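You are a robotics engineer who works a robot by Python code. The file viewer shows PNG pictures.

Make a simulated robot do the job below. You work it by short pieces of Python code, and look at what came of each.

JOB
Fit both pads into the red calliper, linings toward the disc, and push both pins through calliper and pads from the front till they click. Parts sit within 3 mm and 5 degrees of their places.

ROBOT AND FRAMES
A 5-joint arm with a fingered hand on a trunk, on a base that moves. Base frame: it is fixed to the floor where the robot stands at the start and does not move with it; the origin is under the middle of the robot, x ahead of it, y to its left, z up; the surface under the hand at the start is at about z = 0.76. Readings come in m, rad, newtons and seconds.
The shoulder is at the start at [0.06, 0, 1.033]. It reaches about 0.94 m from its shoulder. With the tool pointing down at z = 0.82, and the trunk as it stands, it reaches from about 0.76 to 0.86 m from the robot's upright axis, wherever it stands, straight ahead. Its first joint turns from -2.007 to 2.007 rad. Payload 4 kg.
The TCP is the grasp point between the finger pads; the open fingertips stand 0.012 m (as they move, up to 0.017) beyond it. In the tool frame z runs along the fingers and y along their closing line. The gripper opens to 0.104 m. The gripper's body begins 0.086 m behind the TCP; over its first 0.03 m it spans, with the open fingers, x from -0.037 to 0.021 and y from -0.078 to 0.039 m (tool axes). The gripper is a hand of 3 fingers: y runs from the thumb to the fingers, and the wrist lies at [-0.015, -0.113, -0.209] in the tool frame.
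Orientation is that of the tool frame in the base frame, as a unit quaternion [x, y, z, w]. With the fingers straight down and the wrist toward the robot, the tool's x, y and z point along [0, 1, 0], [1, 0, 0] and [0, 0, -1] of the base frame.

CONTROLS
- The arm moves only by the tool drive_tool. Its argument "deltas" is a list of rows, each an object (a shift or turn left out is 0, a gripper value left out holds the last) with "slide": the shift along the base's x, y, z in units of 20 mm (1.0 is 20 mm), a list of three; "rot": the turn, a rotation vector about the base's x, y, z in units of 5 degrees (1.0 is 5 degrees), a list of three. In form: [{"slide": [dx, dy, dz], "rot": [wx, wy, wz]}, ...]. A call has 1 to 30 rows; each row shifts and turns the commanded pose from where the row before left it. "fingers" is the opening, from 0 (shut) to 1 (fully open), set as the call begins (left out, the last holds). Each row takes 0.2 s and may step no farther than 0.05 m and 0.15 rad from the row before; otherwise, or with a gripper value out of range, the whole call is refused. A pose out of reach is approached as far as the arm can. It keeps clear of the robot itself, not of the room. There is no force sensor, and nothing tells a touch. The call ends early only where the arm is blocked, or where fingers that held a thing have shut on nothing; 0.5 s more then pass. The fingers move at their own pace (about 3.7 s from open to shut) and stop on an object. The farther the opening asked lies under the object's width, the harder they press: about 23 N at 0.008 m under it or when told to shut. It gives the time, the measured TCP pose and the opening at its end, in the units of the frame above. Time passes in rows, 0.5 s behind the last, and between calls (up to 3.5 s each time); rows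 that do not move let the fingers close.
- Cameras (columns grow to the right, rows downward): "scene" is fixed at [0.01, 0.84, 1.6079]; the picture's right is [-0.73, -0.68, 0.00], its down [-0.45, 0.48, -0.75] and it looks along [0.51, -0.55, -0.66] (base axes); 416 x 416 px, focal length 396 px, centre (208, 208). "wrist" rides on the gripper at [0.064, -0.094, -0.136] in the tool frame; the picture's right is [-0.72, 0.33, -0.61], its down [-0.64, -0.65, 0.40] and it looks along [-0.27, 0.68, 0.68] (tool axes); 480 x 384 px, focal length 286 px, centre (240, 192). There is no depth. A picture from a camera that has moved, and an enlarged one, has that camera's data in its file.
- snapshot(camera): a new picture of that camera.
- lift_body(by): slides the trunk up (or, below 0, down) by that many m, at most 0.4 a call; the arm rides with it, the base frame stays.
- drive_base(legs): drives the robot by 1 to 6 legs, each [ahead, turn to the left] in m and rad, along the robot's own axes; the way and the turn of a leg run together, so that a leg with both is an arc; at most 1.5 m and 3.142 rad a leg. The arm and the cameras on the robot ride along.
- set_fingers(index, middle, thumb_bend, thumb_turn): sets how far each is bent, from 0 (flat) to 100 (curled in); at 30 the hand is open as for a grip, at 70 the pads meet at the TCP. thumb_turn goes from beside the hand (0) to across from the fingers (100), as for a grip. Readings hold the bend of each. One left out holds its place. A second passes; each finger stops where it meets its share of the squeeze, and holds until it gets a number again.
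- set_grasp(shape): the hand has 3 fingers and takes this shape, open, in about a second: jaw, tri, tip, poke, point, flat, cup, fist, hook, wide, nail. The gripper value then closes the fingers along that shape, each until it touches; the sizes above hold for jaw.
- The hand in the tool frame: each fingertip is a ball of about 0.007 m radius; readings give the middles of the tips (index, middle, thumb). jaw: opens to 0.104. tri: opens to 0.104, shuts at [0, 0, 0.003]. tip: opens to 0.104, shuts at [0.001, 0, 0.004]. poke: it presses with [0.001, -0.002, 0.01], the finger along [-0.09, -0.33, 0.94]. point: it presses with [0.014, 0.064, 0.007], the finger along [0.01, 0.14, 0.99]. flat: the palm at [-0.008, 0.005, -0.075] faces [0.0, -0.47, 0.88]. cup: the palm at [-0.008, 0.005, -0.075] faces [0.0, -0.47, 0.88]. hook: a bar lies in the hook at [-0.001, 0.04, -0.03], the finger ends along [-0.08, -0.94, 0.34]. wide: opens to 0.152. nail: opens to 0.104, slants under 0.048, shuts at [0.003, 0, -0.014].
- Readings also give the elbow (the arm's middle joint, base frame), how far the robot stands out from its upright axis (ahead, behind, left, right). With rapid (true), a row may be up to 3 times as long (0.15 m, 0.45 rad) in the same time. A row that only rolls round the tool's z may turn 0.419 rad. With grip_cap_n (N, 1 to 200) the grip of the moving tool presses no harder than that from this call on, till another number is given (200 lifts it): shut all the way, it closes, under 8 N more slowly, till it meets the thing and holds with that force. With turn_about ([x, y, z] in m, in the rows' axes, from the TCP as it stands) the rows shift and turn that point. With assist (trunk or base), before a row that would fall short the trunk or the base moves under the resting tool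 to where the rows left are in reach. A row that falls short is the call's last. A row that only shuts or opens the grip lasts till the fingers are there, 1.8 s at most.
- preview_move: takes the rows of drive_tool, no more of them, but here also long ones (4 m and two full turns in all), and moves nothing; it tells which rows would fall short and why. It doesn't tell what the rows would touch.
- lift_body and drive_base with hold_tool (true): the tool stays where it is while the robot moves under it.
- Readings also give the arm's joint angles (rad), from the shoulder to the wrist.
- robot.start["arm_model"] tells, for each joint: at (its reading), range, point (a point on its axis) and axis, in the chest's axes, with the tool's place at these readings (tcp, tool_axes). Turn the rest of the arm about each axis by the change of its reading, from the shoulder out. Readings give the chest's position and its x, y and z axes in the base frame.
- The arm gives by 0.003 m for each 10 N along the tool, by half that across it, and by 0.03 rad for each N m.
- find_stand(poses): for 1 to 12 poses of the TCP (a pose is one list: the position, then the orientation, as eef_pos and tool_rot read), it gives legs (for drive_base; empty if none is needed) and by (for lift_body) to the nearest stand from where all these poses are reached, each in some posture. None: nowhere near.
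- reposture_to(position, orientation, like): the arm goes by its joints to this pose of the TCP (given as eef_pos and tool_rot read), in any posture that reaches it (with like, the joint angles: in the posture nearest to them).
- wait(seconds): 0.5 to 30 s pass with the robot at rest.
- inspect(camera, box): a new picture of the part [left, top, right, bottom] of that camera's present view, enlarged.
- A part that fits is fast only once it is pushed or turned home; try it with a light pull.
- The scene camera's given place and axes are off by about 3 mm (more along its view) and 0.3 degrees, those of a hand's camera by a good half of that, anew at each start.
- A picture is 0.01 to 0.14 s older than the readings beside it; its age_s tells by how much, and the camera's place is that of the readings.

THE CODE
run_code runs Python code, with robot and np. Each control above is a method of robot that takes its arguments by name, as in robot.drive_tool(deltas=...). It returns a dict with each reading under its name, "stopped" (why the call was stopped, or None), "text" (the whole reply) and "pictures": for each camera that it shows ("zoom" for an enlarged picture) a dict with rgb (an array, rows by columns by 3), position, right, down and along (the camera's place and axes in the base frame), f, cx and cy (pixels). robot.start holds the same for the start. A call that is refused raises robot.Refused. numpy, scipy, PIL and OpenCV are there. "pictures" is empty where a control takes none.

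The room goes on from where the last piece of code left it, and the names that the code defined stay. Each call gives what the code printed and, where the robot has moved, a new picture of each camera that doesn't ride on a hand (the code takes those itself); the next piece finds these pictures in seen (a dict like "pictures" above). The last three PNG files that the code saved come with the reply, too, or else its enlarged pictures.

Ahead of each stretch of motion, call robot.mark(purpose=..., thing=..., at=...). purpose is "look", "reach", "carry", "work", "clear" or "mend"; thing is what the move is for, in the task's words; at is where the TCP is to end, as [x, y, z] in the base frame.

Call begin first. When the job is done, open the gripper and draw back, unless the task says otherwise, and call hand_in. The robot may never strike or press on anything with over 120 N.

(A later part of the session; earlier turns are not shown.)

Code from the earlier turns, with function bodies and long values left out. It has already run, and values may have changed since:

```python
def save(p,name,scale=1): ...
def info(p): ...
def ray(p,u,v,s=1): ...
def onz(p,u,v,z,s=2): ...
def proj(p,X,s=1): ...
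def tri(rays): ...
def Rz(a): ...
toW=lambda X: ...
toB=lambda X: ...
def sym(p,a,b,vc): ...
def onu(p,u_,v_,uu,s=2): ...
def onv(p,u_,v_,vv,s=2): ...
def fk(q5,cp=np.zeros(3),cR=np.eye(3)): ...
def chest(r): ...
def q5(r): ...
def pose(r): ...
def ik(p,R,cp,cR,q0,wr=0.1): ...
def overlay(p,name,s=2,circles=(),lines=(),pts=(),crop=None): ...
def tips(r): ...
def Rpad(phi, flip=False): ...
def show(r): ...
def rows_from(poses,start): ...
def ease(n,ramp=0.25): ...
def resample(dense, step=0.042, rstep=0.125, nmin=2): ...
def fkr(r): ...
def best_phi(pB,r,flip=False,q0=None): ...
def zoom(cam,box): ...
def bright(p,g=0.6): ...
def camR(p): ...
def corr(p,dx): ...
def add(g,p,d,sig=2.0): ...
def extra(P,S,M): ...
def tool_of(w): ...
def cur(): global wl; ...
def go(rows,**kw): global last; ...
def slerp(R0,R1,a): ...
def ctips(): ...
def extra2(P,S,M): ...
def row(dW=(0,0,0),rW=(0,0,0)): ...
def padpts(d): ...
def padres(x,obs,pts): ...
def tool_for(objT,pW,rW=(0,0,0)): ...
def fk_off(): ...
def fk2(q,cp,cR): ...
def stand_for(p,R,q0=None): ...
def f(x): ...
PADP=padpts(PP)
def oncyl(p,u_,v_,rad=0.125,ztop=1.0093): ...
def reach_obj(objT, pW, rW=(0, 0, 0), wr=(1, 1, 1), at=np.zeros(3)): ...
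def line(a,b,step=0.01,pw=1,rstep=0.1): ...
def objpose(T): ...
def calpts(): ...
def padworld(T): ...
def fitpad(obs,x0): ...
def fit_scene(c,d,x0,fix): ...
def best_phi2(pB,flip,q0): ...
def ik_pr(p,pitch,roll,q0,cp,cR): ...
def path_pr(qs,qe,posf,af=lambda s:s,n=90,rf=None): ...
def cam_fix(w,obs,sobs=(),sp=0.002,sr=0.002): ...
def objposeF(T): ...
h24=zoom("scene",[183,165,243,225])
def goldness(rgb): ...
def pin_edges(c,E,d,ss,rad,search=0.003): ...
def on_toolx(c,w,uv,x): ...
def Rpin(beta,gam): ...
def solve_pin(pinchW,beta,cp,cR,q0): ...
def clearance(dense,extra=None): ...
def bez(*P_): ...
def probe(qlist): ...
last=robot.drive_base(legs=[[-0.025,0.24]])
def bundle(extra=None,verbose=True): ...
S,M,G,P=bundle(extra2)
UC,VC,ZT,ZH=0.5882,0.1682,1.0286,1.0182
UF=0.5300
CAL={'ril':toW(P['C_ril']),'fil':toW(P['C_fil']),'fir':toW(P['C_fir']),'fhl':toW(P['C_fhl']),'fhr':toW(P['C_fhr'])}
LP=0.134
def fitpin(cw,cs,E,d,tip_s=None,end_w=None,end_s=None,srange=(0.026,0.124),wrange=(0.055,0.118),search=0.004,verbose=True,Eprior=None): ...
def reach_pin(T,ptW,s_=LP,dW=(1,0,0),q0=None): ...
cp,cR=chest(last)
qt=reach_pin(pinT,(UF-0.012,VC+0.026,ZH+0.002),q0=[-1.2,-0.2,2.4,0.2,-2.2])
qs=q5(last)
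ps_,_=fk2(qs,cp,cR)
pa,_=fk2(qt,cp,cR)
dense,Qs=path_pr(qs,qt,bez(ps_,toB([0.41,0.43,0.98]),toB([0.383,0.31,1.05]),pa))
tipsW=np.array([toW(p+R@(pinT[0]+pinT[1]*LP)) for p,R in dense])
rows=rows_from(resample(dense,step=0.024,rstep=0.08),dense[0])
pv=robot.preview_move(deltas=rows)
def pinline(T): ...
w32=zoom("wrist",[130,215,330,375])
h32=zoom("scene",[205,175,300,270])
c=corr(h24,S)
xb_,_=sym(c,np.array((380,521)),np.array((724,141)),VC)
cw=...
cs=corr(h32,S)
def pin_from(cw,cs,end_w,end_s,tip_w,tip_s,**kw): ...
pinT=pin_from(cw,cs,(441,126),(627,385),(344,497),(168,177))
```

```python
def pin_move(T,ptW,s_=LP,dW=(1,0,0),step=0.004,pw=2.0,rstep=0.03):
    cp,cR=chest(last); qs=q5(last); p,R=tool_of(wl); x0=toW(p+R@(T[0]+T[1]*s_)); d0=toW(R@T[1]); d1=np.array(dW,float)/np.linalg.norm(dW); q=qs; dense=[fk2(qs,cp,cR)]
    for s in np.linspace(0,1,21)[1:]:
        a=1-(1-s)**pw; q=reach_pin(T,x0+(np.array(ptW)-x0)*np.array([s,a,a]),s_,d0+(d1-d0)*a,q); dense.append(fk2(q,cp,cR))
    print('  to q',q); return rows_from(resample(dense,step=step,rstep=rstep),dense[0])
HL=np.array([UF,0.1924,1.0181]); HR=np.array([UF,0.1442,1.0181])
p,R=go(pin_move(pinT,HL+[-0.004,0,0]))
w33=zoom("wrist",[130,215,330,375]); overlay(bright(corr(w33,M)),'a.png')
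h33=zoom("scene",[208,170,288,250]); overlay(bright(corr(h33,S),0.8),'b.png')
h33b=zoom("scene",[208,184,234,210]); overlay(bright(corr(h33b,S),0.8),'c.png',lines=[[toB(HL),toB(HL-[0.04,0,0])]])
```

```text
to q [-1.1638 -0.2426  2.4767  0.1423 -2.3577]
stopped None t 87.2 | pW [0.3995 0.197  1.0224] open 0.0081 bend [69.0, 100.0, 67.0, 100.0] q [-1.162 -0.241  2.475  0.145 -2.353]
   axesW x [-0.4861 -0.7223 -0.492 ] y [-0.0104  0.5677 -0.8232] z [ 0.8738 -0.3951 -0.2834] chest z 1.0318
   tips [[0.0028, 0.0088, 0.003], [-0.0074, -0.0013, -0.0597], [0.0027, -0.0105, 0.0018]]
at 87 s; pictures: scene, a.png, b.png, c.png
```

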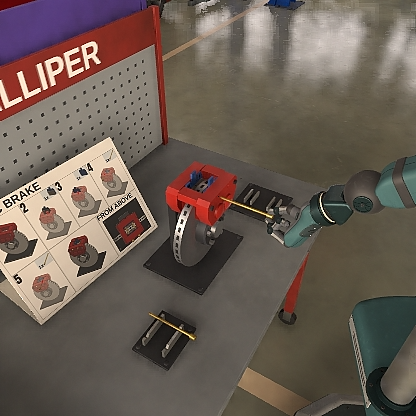

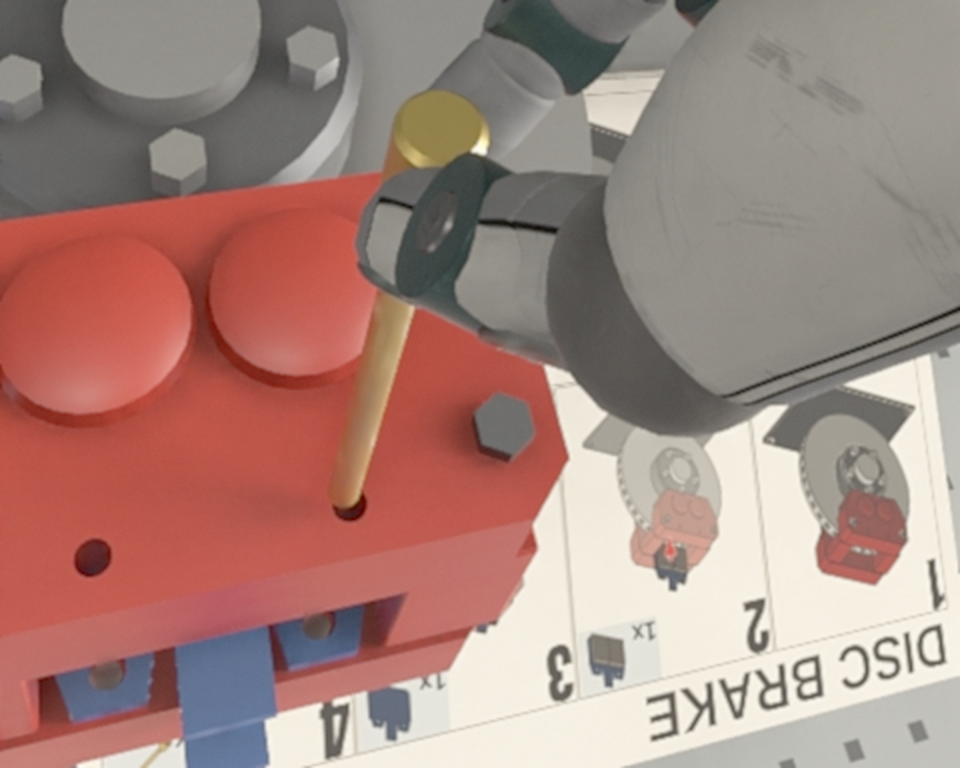

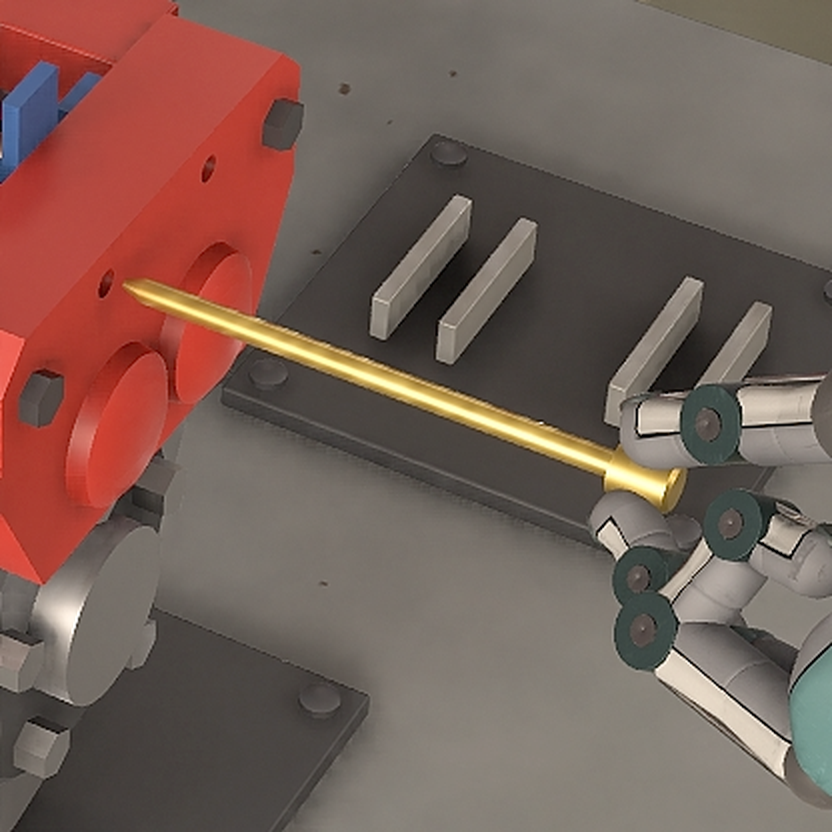

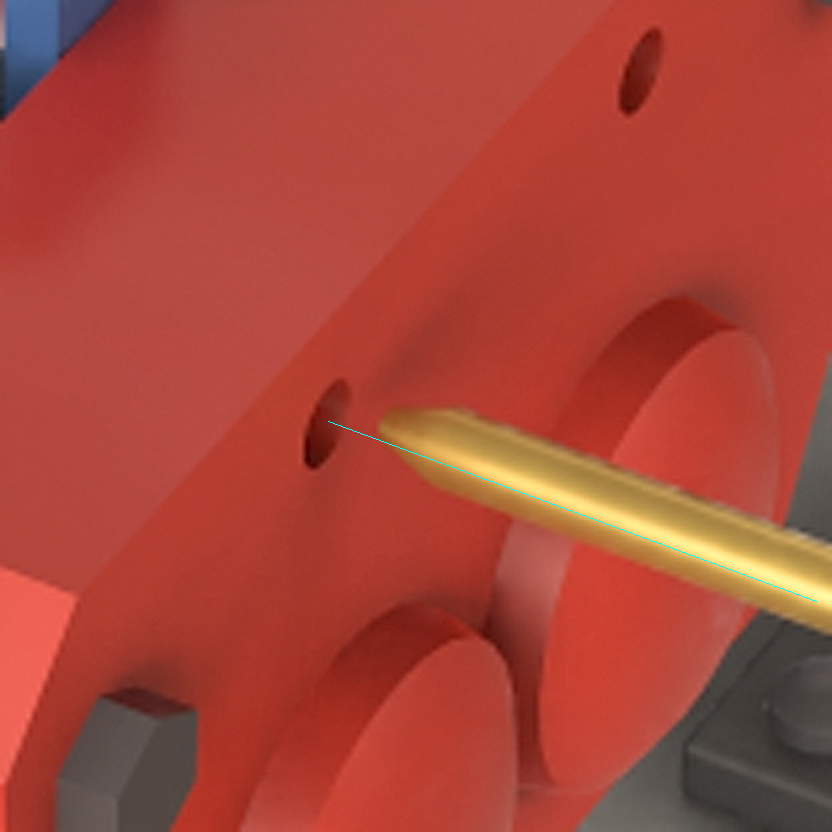

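```python
cw,pt_,Rt_=cam_fix(w33,[(toB(CAL['fhr']),(93,557)),(toB(CAL['boltl']),(504,424)),(toB(CAL['fhl']),(350,503)),(toB(CAL['fcl']),(569,457))],sp=0.001,sr=0.001)
pinT=pin_from(cw,corr(h33,S),(441,126),(674,492),(345,499),(124,286))
rows=pin_move(pinT,HL+[0.016,0,0],pw=8,step=0.005)
p,R=go(rows)
w34=zoom("wrist",[130,215,330,375]); overlay(bright(corr(w34,M)),'a.png',pts=pinline(pinT)[0])
h34=zoom("scene",[208,170,288,250]); overlay(bright(corr(h34,S),0.8),'b.png',lines=[[toB(HL),toB(HL-[0.14,0,0])]])
```

```text
cam fix [-0.001  -0.0002 -0.0004  0.     -0.0003  0.    ] rms 0.4968128523019526 tool [0.3992 0.1959 1.0222] read [0.3995 0.197  1.0224]
  tri [0.3935 0.1915 1.018 ] 0.00079 [0.5261 0.1914 1.0182] 0.00012 0.13264769995177147
pin end [0.3929 0.1915 1.0184] tip [0.5269 0.1916 1.019 ] yaw,pitch [0.073  0.2858] n 9 14 rms 1.07
  to q [-1.1626 -0.1794  2.4184  0.145  -2.3504]
stopped None t 88.5 | pW [0.4191 0.1979 1.0223] open 0.0081 bend [69.0, 100.0, 67.0, 100.0] q [-1.162 -0.182  2.421  0.14  -2.353]
   axesW x [-0.4866 -0.7229 -0.4906] y [-0.0116  0.5668 -0.8238] z [ 0.8736 -0.3952 -0.2842] chest z 1.0318
   tips [[0.0028, 0.0088, 0.003], [-0.0074, -0.0013, -0.0597], [0.0018, -0.0105, 0.002]]
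at 89 s; pictures: scene, a.png, b.png
```

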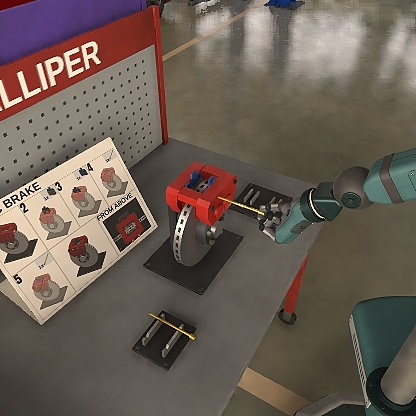

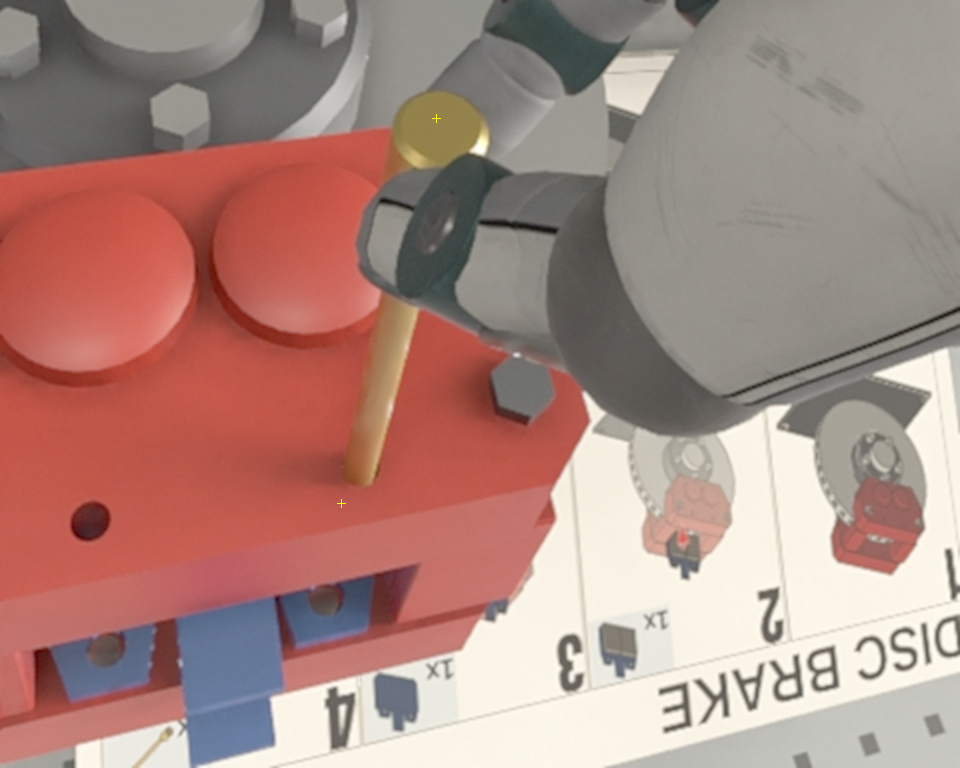

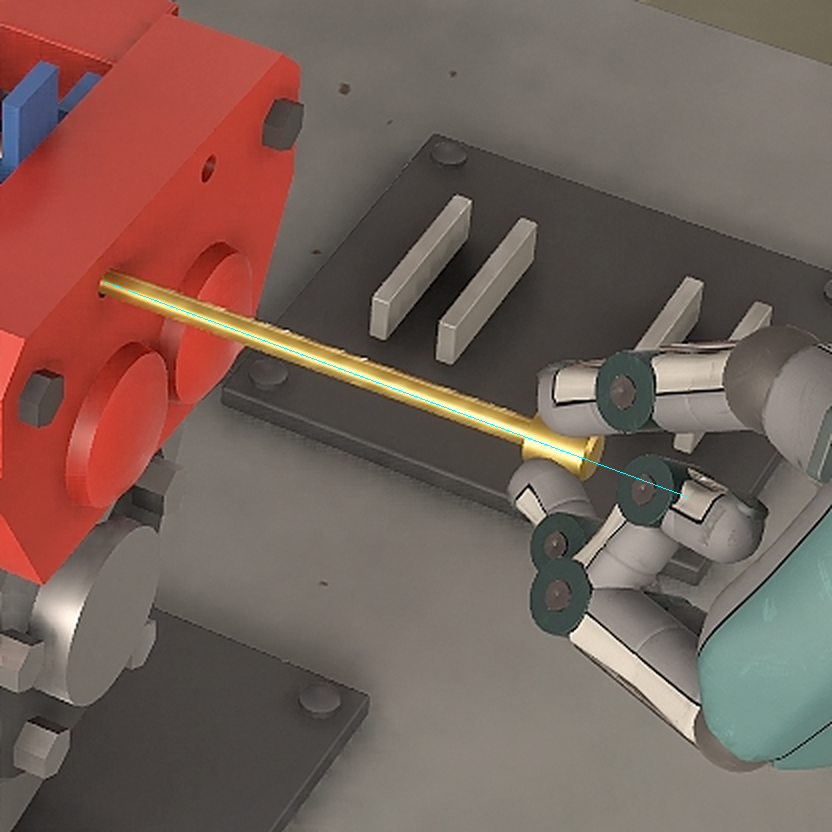

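```python
def push(T,dW,step=0.006,pw=4):
    p,R=tool_of(wl); return pin_move(T,toW(p+R@T[0])+np.array(dW),0,toW(R@T[1]),step=step,pw=pw)
robot.mark(purpose="work",thing="first pin",at=toB([0.5225,0.1985,1.0222]).tolist())
p,R=go(push(pinT,(0.056,0.0008,-0.0003),step=0.007))
w35=zoom("wrist",[130,215,330,375]); overlay(bright(corr(w35,M)),'a.png',pts=pinline(pinT)[0])
h35=zoom("scene",[183,160,263,240]); overlay(bright(corr(h35,S),0.8),'b.png',lines=[[toB(HL+[0.085,0,0]),toB(HL-[0.07,0,0])]])
```

```text
to q [-1.1596 -0.018   2.2565  0.1406 -2.3563]
stopped None t 91.0 | pW [0.4693 0.1988 1.0214] open 0.0082 bend [70.0, 100.0, 67.0, 100.0] q [-1.162 -0.024  2.265  0.143 -2.351]
   axesW x [-0.4901 -0.7212 -0.4896] y [-0.0135  0.5679 -0.823 ] z [ 0.8716 -0.3967 -0.2881] chest z 1.0318
   tips [[0.0028, 0.0088, 0.003], [-0.0074, -0.0013, -0.0597], [0.0038, -0.0109, 0.0023]]
at 91 s; pictures: scene, a.png, b.png
```

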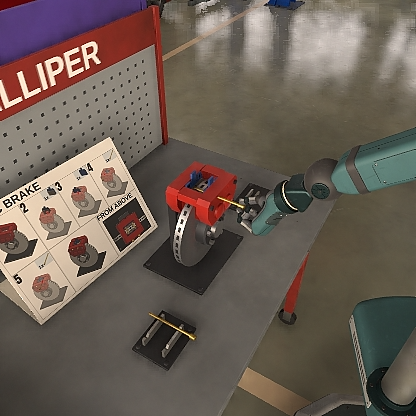

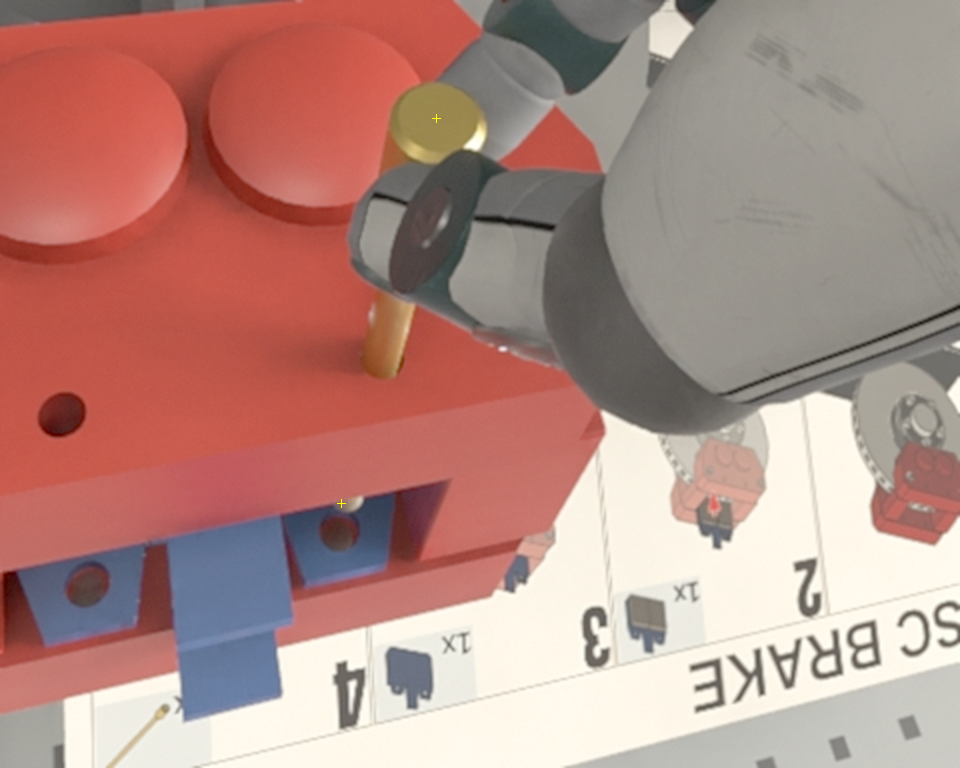

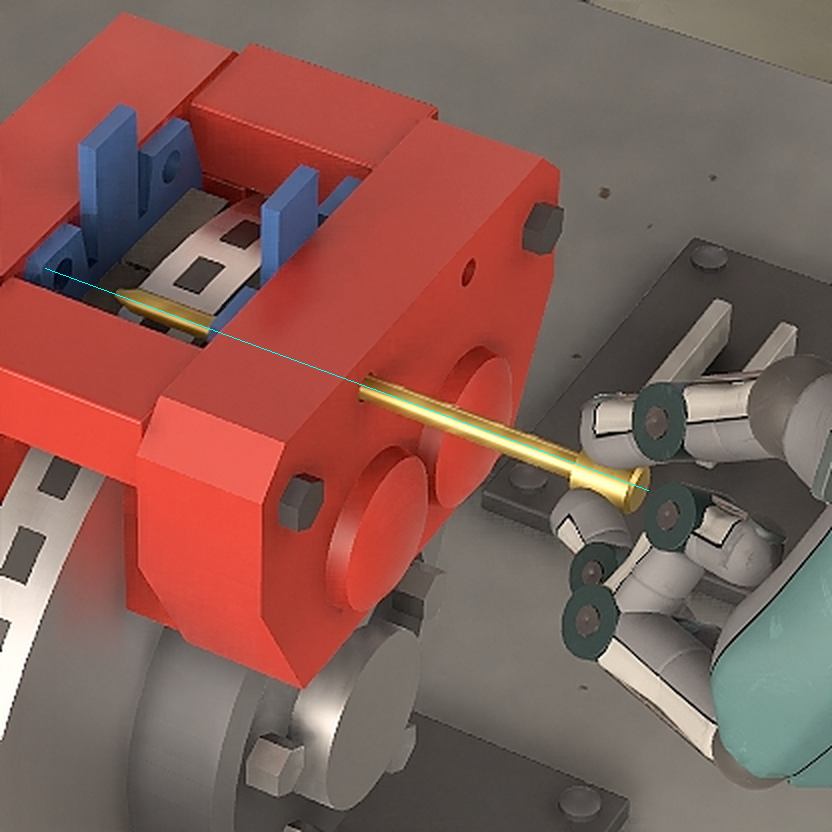

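```python
cw,pt_,Rt_=cam_fix(w35,[(toB(CAL['fhr']),(62,414)),(toB(CAL['fhl']),(384,358))],sp=0.001,sr=0.001)
T35=pin_from(cw,corr(h35,S),(438,119),(639,491),(345,503),(116,295),srange=(0.02,0.062),wrange=None)
print('fk',toW(fk2(q5(last),*chest(last))[0]),'eef',toW(pose(last)[0]),T35,pinT)
p,R=cur(); print(toW(p))
h35b=zoom("scene",[183,160,263,240]); overlay(bright(corr(h35b,S),0.8),'b.png',lines=[[toB(HL+[0.085,0,0]),toB(HL-[0.07,0,0])]])
h35c=zoom("scene",[184,168,224,208]); overlay(bright(corr(h35c,S),0.8),'c.png',lines=[[toB(HL+[0.085,0,0]),toB(HL-[0.07,0,0])]],pts=[toB(np.array([0.5667,VC,ZH])+Rz(np.pi)@PADP[k]) for k in ('erf','tfr','tbr','irf','elb','tbl')])
```

```text
cam fix [-0.0012  0.0003 -0.0002 -0.0001 -0.0003  0.    ] rms 0.5039075200157725 tool [0.4696 0.1975 1.0214] read [0.4693 0.1988 1.0214]
  tri [0.4623 0.1923 1.0174] 0.00048 [0.5959 0.1924 1.0178] 7e-05 0.13357915028607395
pin end [0.4626 0.1922 1.0174] tip [0.5966 0.1912 1.0169] yaw,pitch [-0.4278 -0.1865] n 0 14 rms 0.5
fk [0.4695 0.199  1.0188] eef [0.4701 0.1984 1.0213] (array([ 0.01  , -0.0003, -0.0021]), array([-0.4831, -0.0151,  0.8754])) (array([ 0.0091,  0.0002, -0.0025]), array([-0.4895, -0.0137,  0.8719]))
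[0.4693 0.1988 1.0214]
at 91 s; pictures: b.png, c.png
```

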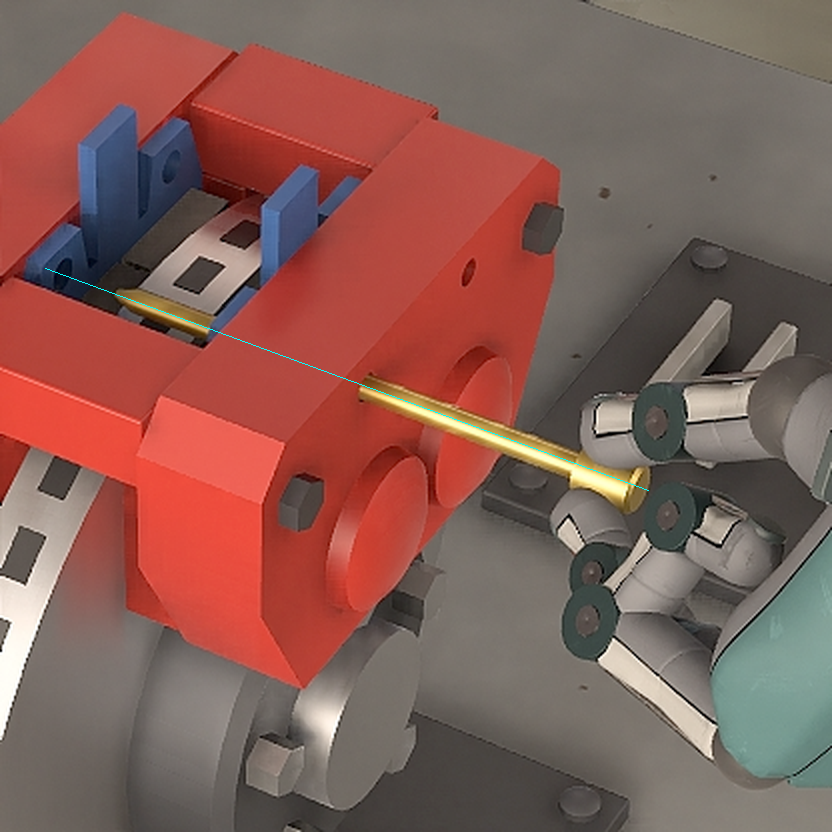

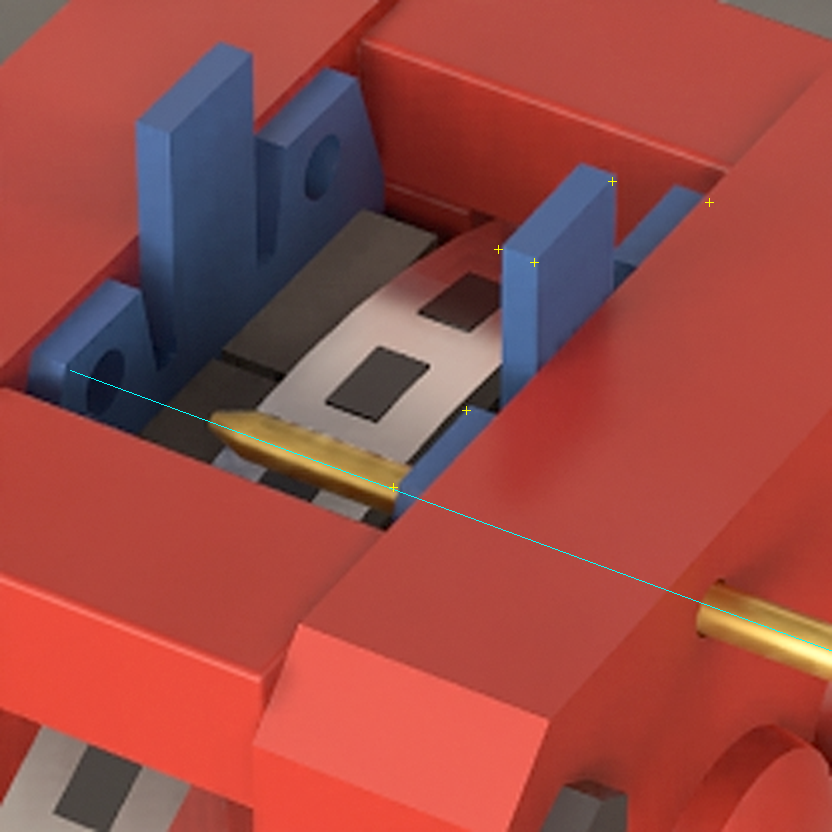

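```python
pinT=T35
p,R=go(push(pinT,(0.024,0.0001,0.0005),step=0.005))
print('fk',toW(fk2(q5(last),*chest(last))[0]),'eef',toW(pose(last)[0]))
w36=zoom("wrist",[130,215,330,375]); overlay(bright(corr(w36,M)),'a.png',pts=pinline(pinT)[0])
h36=zoom("scene",[183,160,263,240]); overlay(bright(corr(h36,S),0.8),'b.png',pts=[toB(HL-[x,0,0]) for x in np.arange(0,0.071,0.01)])
```

```text
to q [-1.1605  0.0412  2.1897  0.1531 -2.353 ]
stopped None t 92.7 | pW [0.4913 0.1969 1.0217] open 0.0087 bend [69.0, 100.0, 66.0, 100.0] q [-1.159  0.038  2.192  0.154 -2.354]
   axesW x [-0.4924 -0.7213 -0.4871] y [-0.0134  0.5658 -0.8244] z [ 0.8702 -0.3994 -0.2883] chest z 1.0318
   tips [[0.0013, 0.0092, 0.0032], [-0.0074, -0.0013, -0.0597], [0.0022, -0.0098, 0.0029]]
fk [0.4927 0.1983 1.0198] eef [0.4915 0.1974 1.0211]
at 93 s; pictures: scene, a.png, b.png
```

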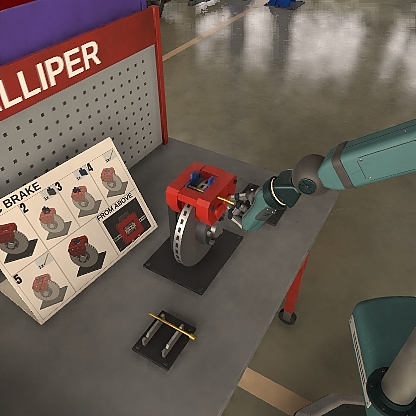

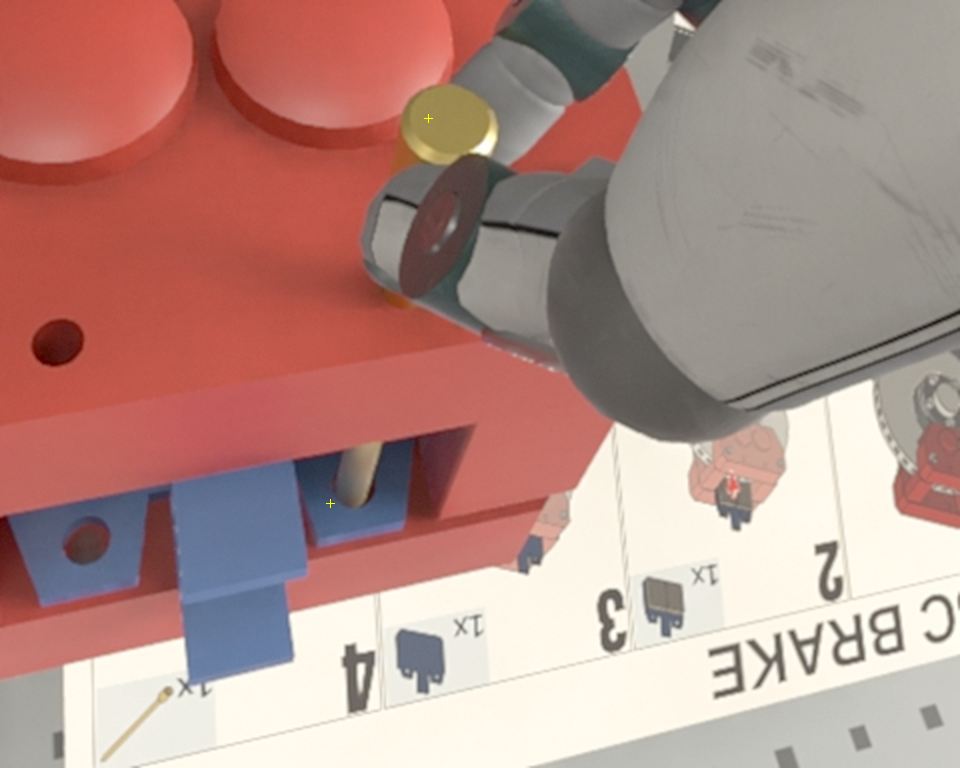

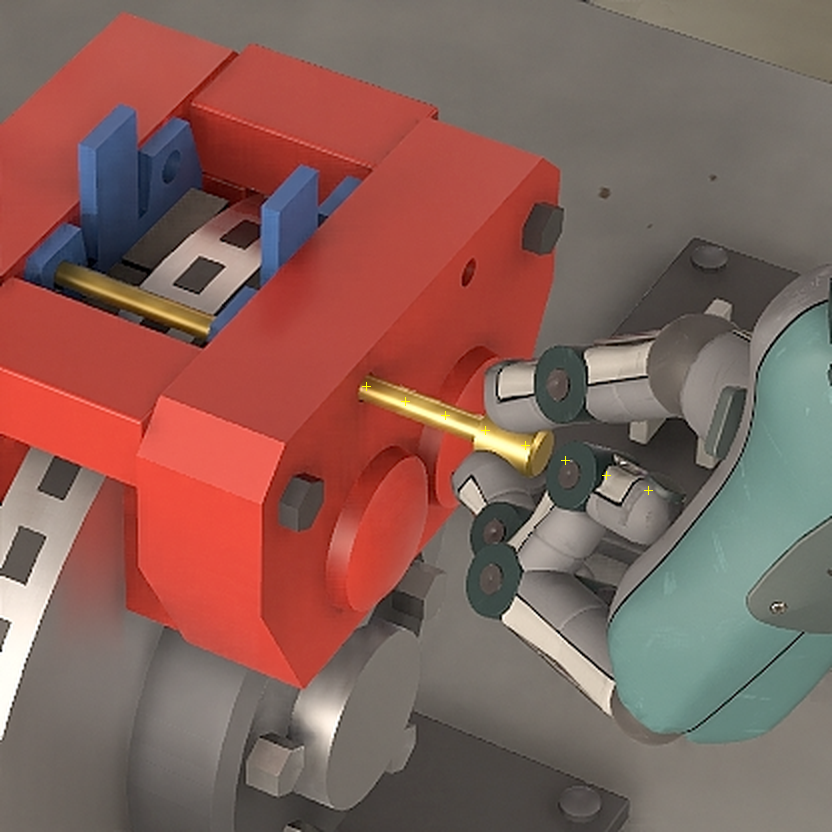

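```python
p,R=go(push(pinT,(0.030,0.0007,0.0),step=0.005))
print('fk',toW(fk2(q5(last),*chest(last))[0]),'eef',toW(pose(last)[0]))
w37=zoom("wrist",[130,200,330,360]); overlay(bright(corr(w37,M)),'a.png')
def ring(Cw,r,n=24): return [toB(np.array(Cw)+[0,r*np.cos(a),r*np.sin(a)]) for a in np.linspace(0,2*np.pi,n+1)]
h37=zoom("scene",[203,180,243,220]); overlay(bright(corr(h37,S),0.8),'b.png',pts=[toB(HL-[x,0,0]) for x in (0,0.014)],lines=[ring(HL-[0.014,0,0],0.0046)])
```

```text
to q [-1.1585  0.1183  2.095   0.1706 -2.3547]
stopped None t 94.6 | pW [0.5189 0.1994 1.021 ] open 0.0079 bend [70.0, 100.0, 66.0, 100.0] q [-1.161  0.115  2.101  0.175 -2.353]
   axesW x [-0.4948 -0.7208 -0.4853] y [-0.0174  0.5666 -0.8238] z [ 0.8688 -0.3992 -0.2929] chest z 1.0327
   tips [[0.0019, 0.0081, 0.0034], [-0.0085, -0.0034, -0.0585], [0.0022, -0.0107, 0.002]]
fk [0.5181 0.2012 1.0196] eef [0.5187 0.2    1.0215]
at 95 s; pictures: scene, a.png, b.png
```

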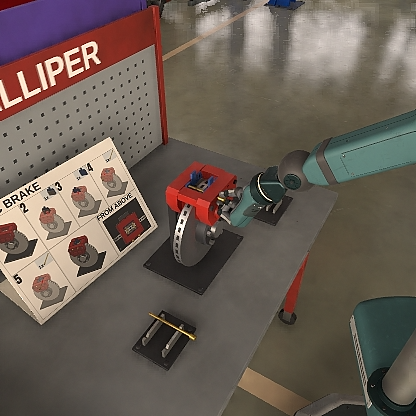

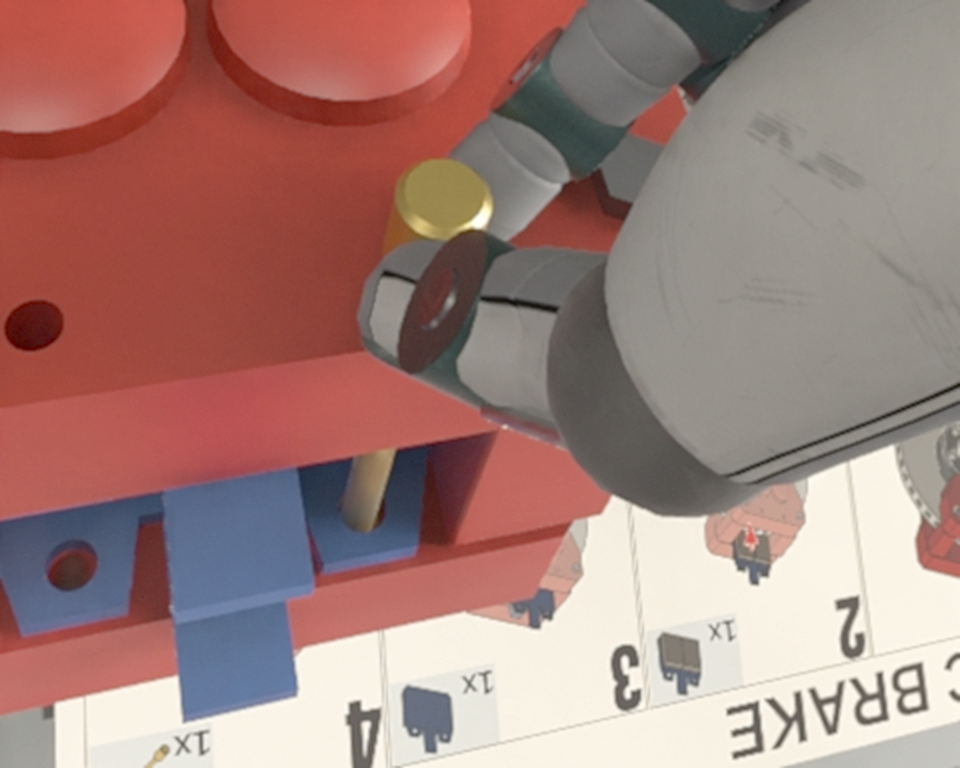

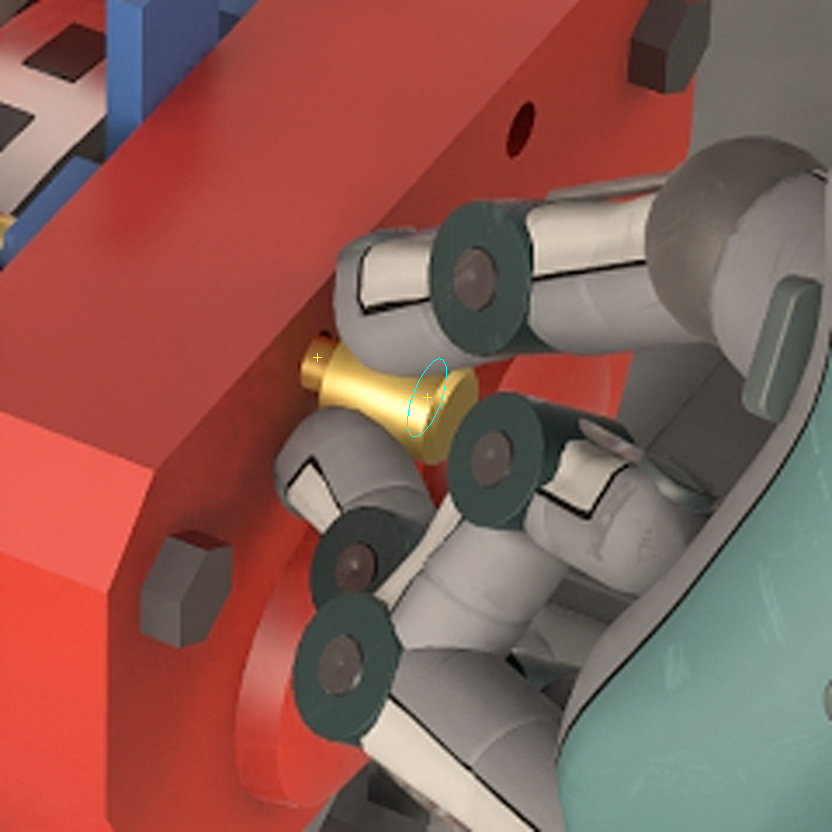

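```python
p,R=go([row((0.002,-0.0004,0.0006)),row((0.002,0,0)),row((0.0012,0,0))])
print('fk',toW(fk2(q5(last),*chest(last))[0]),'eef',toW(pose(last)[0]))
w38=zoom("wrist",[130,200,330,360]); overlay(bright(corr(w38,M)),'a.png')
h38=zoom("scene",[203,180,243,220]); overlay(bright(corr(h38,S),0.8),'b.png',pts=[toB(HL-[x,0,0]) for x in (0,0.014)],lines=[ring(HL-[0.014,0,0],0.0046)])
```

```text
stopped None t 95.3 | pW [0.5203 0.2    1.0205] open 0.0088 bend [70.0, 100.0, 66.0, 100.0] q [-1.161  0.12   2.093  0.182 -2.353]
   axesW x [-0.4945 -0.7228 -0.4827] y [-0.022   0.5656 -0.8244] z [ 0.8689 -0.397  -0.2956] chest z 1.0326
   tips [[0.0021, 0.0068, 0.0021], [-0.0085, -0.0034, -0.0585], [0.0031, -0.011, 0.0021]]
fk [0.5187 0.2014 1.0199] eef [0.5185 0.2006 1.0209]
at 95 s; pictures: scene, a.png, b.png
```

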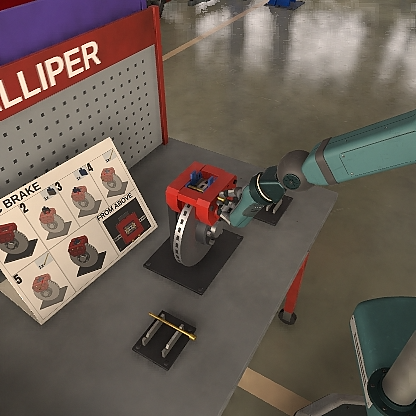

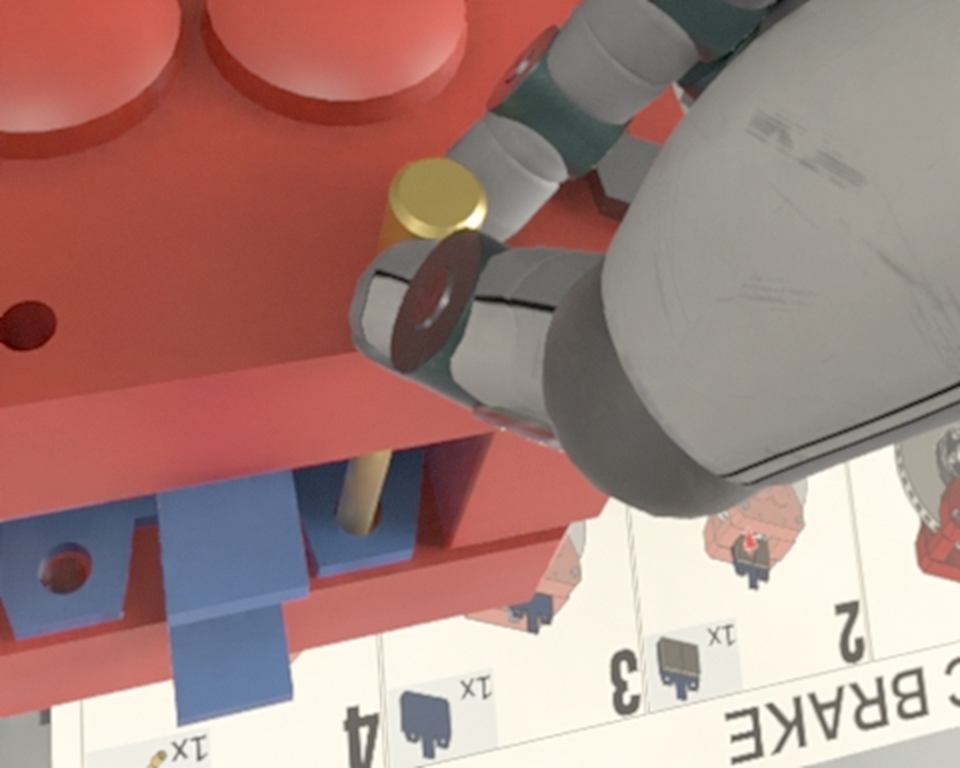

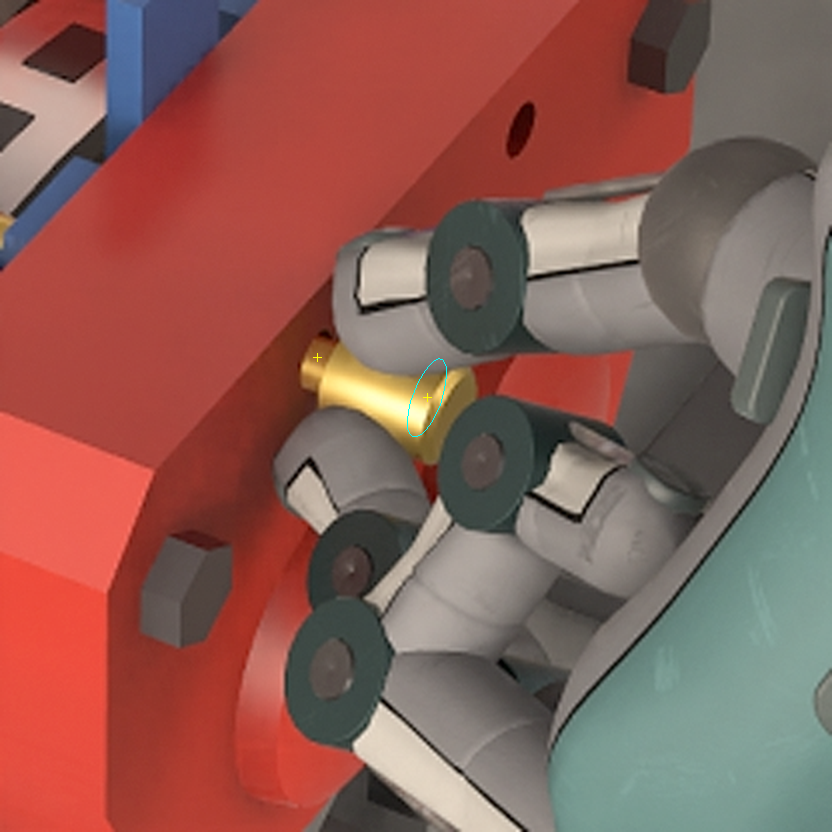

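```python
cs=corr(h38,S)
cw,pt_,Rt_=cam_fix(w38,[(toB(CAL['fhr']),(29,326))],sp=0.001,sr=0.001)
print('thumb',toW(tri([ray(cs,388,312,2),ray(cw,412,302,2)])[0]),'index',toW(tri([ray(cs,333,466,2),ray(cw,482,190,2)])[0]),'end',toW(tri([ray(cs,454,414,2),ray(cw,438,193,2)])[0]))
print([toW(pt_+Rt_@np.array(t)) for t in last['fingertips']])
h38b=zoom("scene",[212,187,234,209]); overlay(bright(corr(h38b,S),0.8),'b.png',pts=[toB(HL-[x,0,0]) for x in (0,0.014)],lines=[ring(HL-[0.0032,0,0.0005],0.0055),ring(HL-[0.0172,0,0.0005],0.0046)])
```

```text
cam fix [-0.0012  0.0001 -0.0005 -0.     -0.0002  0.    ] rms 0.49629812748222635 tool [0.5202 0.1987 1.0206] read [0.5203 0.2    1.0205]
thumb [0.5229 0.1894 1.0259] index [0.5226 0.2017 1.0119] end [0.5123 0.193  1.0178]
[array([0.5209, 0.2002, 1.0133]), array([0.4737, 0.2261, 1.0448]), array([0.5208, 0.1894, 1.0275])]
at 95 s; pictures: b.png
```

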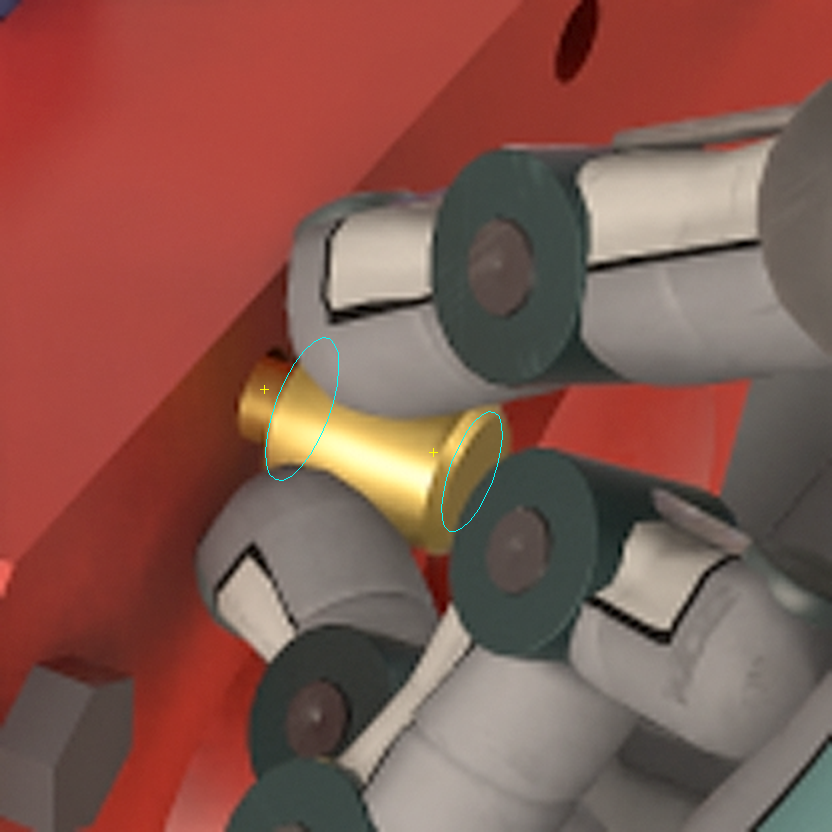

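```python
p,R=go([row((-0.003,0,0)),row((-0.002,0,0)),row((-0.002,-0.0005,-0.0003)),row((-0.004,-0.0015,-0.001)),row((-0.0025,-0.0007,-0.0005))],fingers=0.17)
print('fk',toW(fk2(q5(last),*chest(last))[0]),'eef',toW(pose(last)[0]))
w39=zoom("wrist",[130,200,330,360]); overlay(bright(corr(w39,M)),'a.png',circles=ctips())
h39=zoom("scene",[203,180,243,220]); overlay(bright(corr(h39,S),0.8),'b.png',pts=[toB(HL-[x,0,0]) for x in (0,0.014)],circles=ctips())
```

```text
stopped None t 97.5 | pW [0.5184 0.1974 1.0209] open 0.0173 bend [66.0, 100.0, 63.0, 100.0] q [-1.155  0.106  2.112  0.164 -2.358]
   axesW x [-0.4904 -0.7235 -0.4858] y [-0.0118  0.5629 -0.8265] z [ 0.8714 -0.3996 -0.2846] chest z 1.0331
   tips [[0.0018, 0.0124, 0.0028], [-0.0085, -0.0034, -0.0585], [0.0029, -0.0164, 0.0031]]
fk [0.5188 0.1962 1.0205] eef [0.5195 0.1973 1.0202]
at 98 s; pictures: scene, a.png, b.png
```

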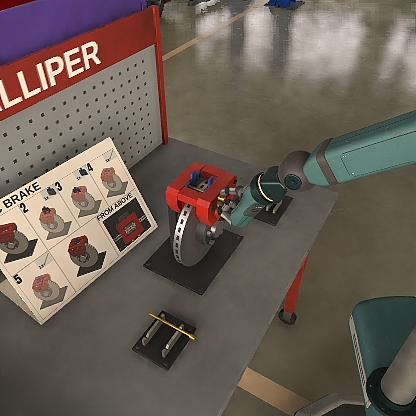

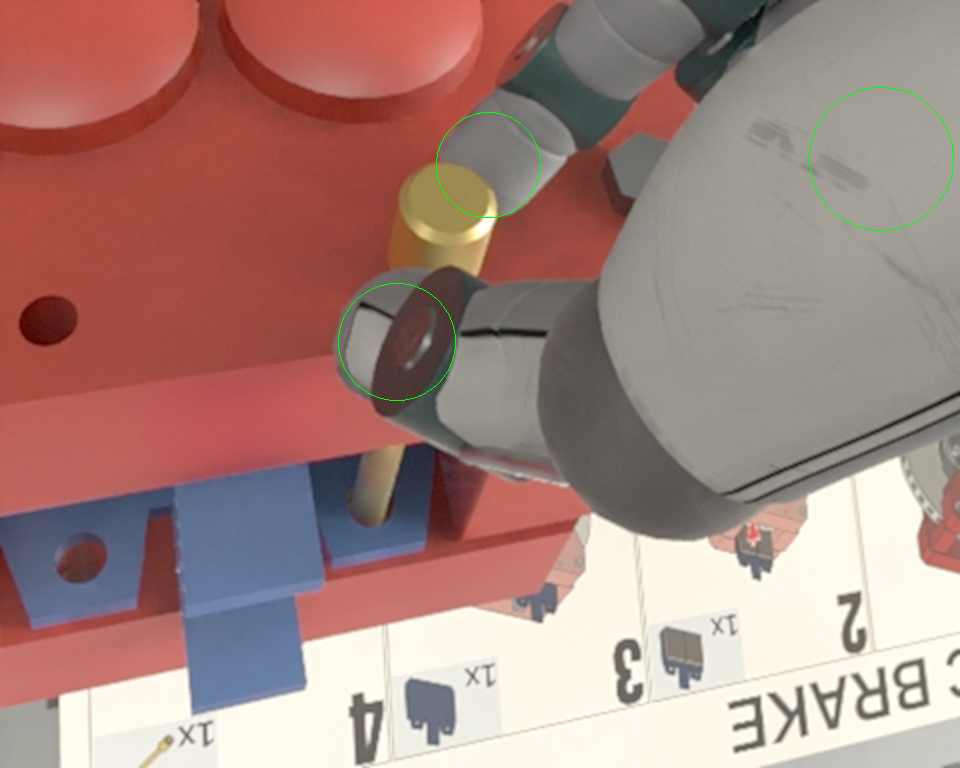

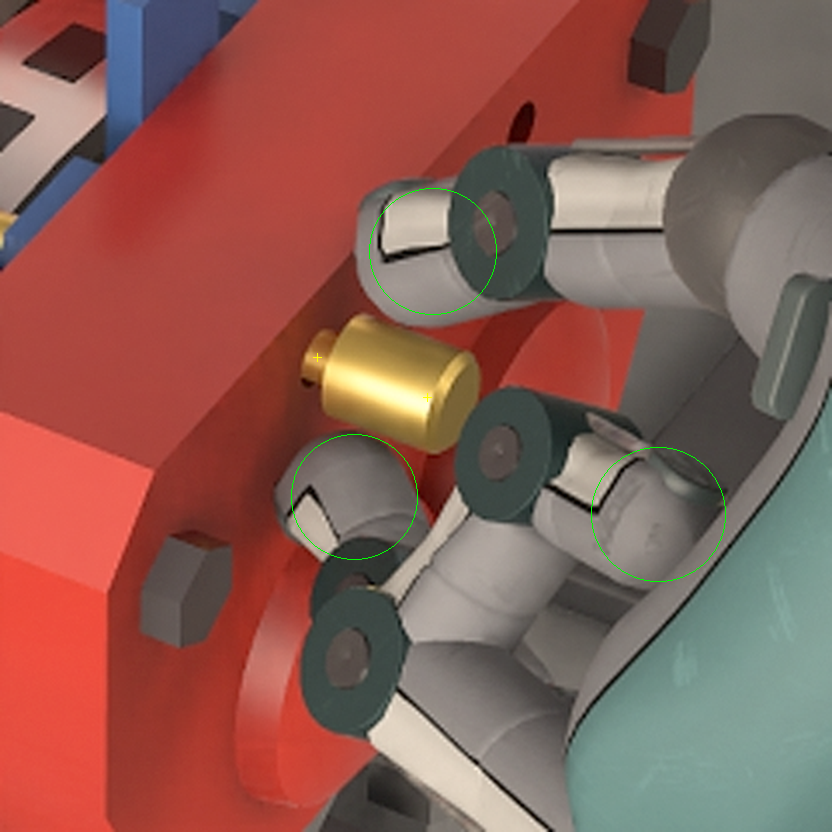

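```python
p,R=go([row((-0.005,-0.0003,-0.0003)),row((-0.008,-0.0004,-0.0005)),row((-0.005,-0.0003,-0.0004))])
p,R=go([row()]*2,fingers=0.0)
print('fk',toW(fk2(q5(last),*chest(last))[0]),'eef',toW(pose(last)[0]),last['chest position'])
w40=zoom("wrist",[130,200,330,360]); overlay(bright(corr(w40,M)),'a.png',circles=ctips(),pts=[toB(HL-[0.0175,0,0])])
h40=zoom("scene",[208,180,248,220]); overlay(bright(corr(h40,S),0.8),'b.png',lines=[[toB(HL),toB(HL-[0.04,0,0])]],circles=ctips())
```

```text
stopped None t 98.6 | pW [0.5019 0.1951 1.0199] open 0.0186 bend [63.0, 96.0, 63.0, 100.0] q [-1.154  0.063  2.169  0.148 -2.36 ]
   axesW x [-0.4902 -0.7244 -0.4847] y [-0.0121  0.5617 -0.8273] z [ 0.8715 -0.3997 -0.2841] chest z 1.0331
   tips [[-0.0006, 0.0148, 0.0043], [-0.0076, -0.0047, -0.051], [0.001, -0.0173, 0.0026]]
stopped None t 100.5 | pW [0.5018 0.1953 1.0199] open 0.0 bend [70.0, 97.0, 70.0, 100.0] q [-1.154  0.065  2.169  0.148 -2.36 ]
   axesW x [-0.4905 -0.7242 -0.4847] y [-0.0124  0.5619 -0.8271] z [ 0.8713 -0.3997 -0.2846] chest z 1.0331
   tips [[0.0018, 0.0023, 0.0032], [-0.0092, -0.0035, -0.0529], [-0.0005, -0.009, 0.003]]
fk [0.5022 0.1952 1.0183] eef [0.5021 0.1945 1.0197] [-0.1171, 0.2499, 1.0331]
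at 100 s; pictures: scene, a.png, b.png
```

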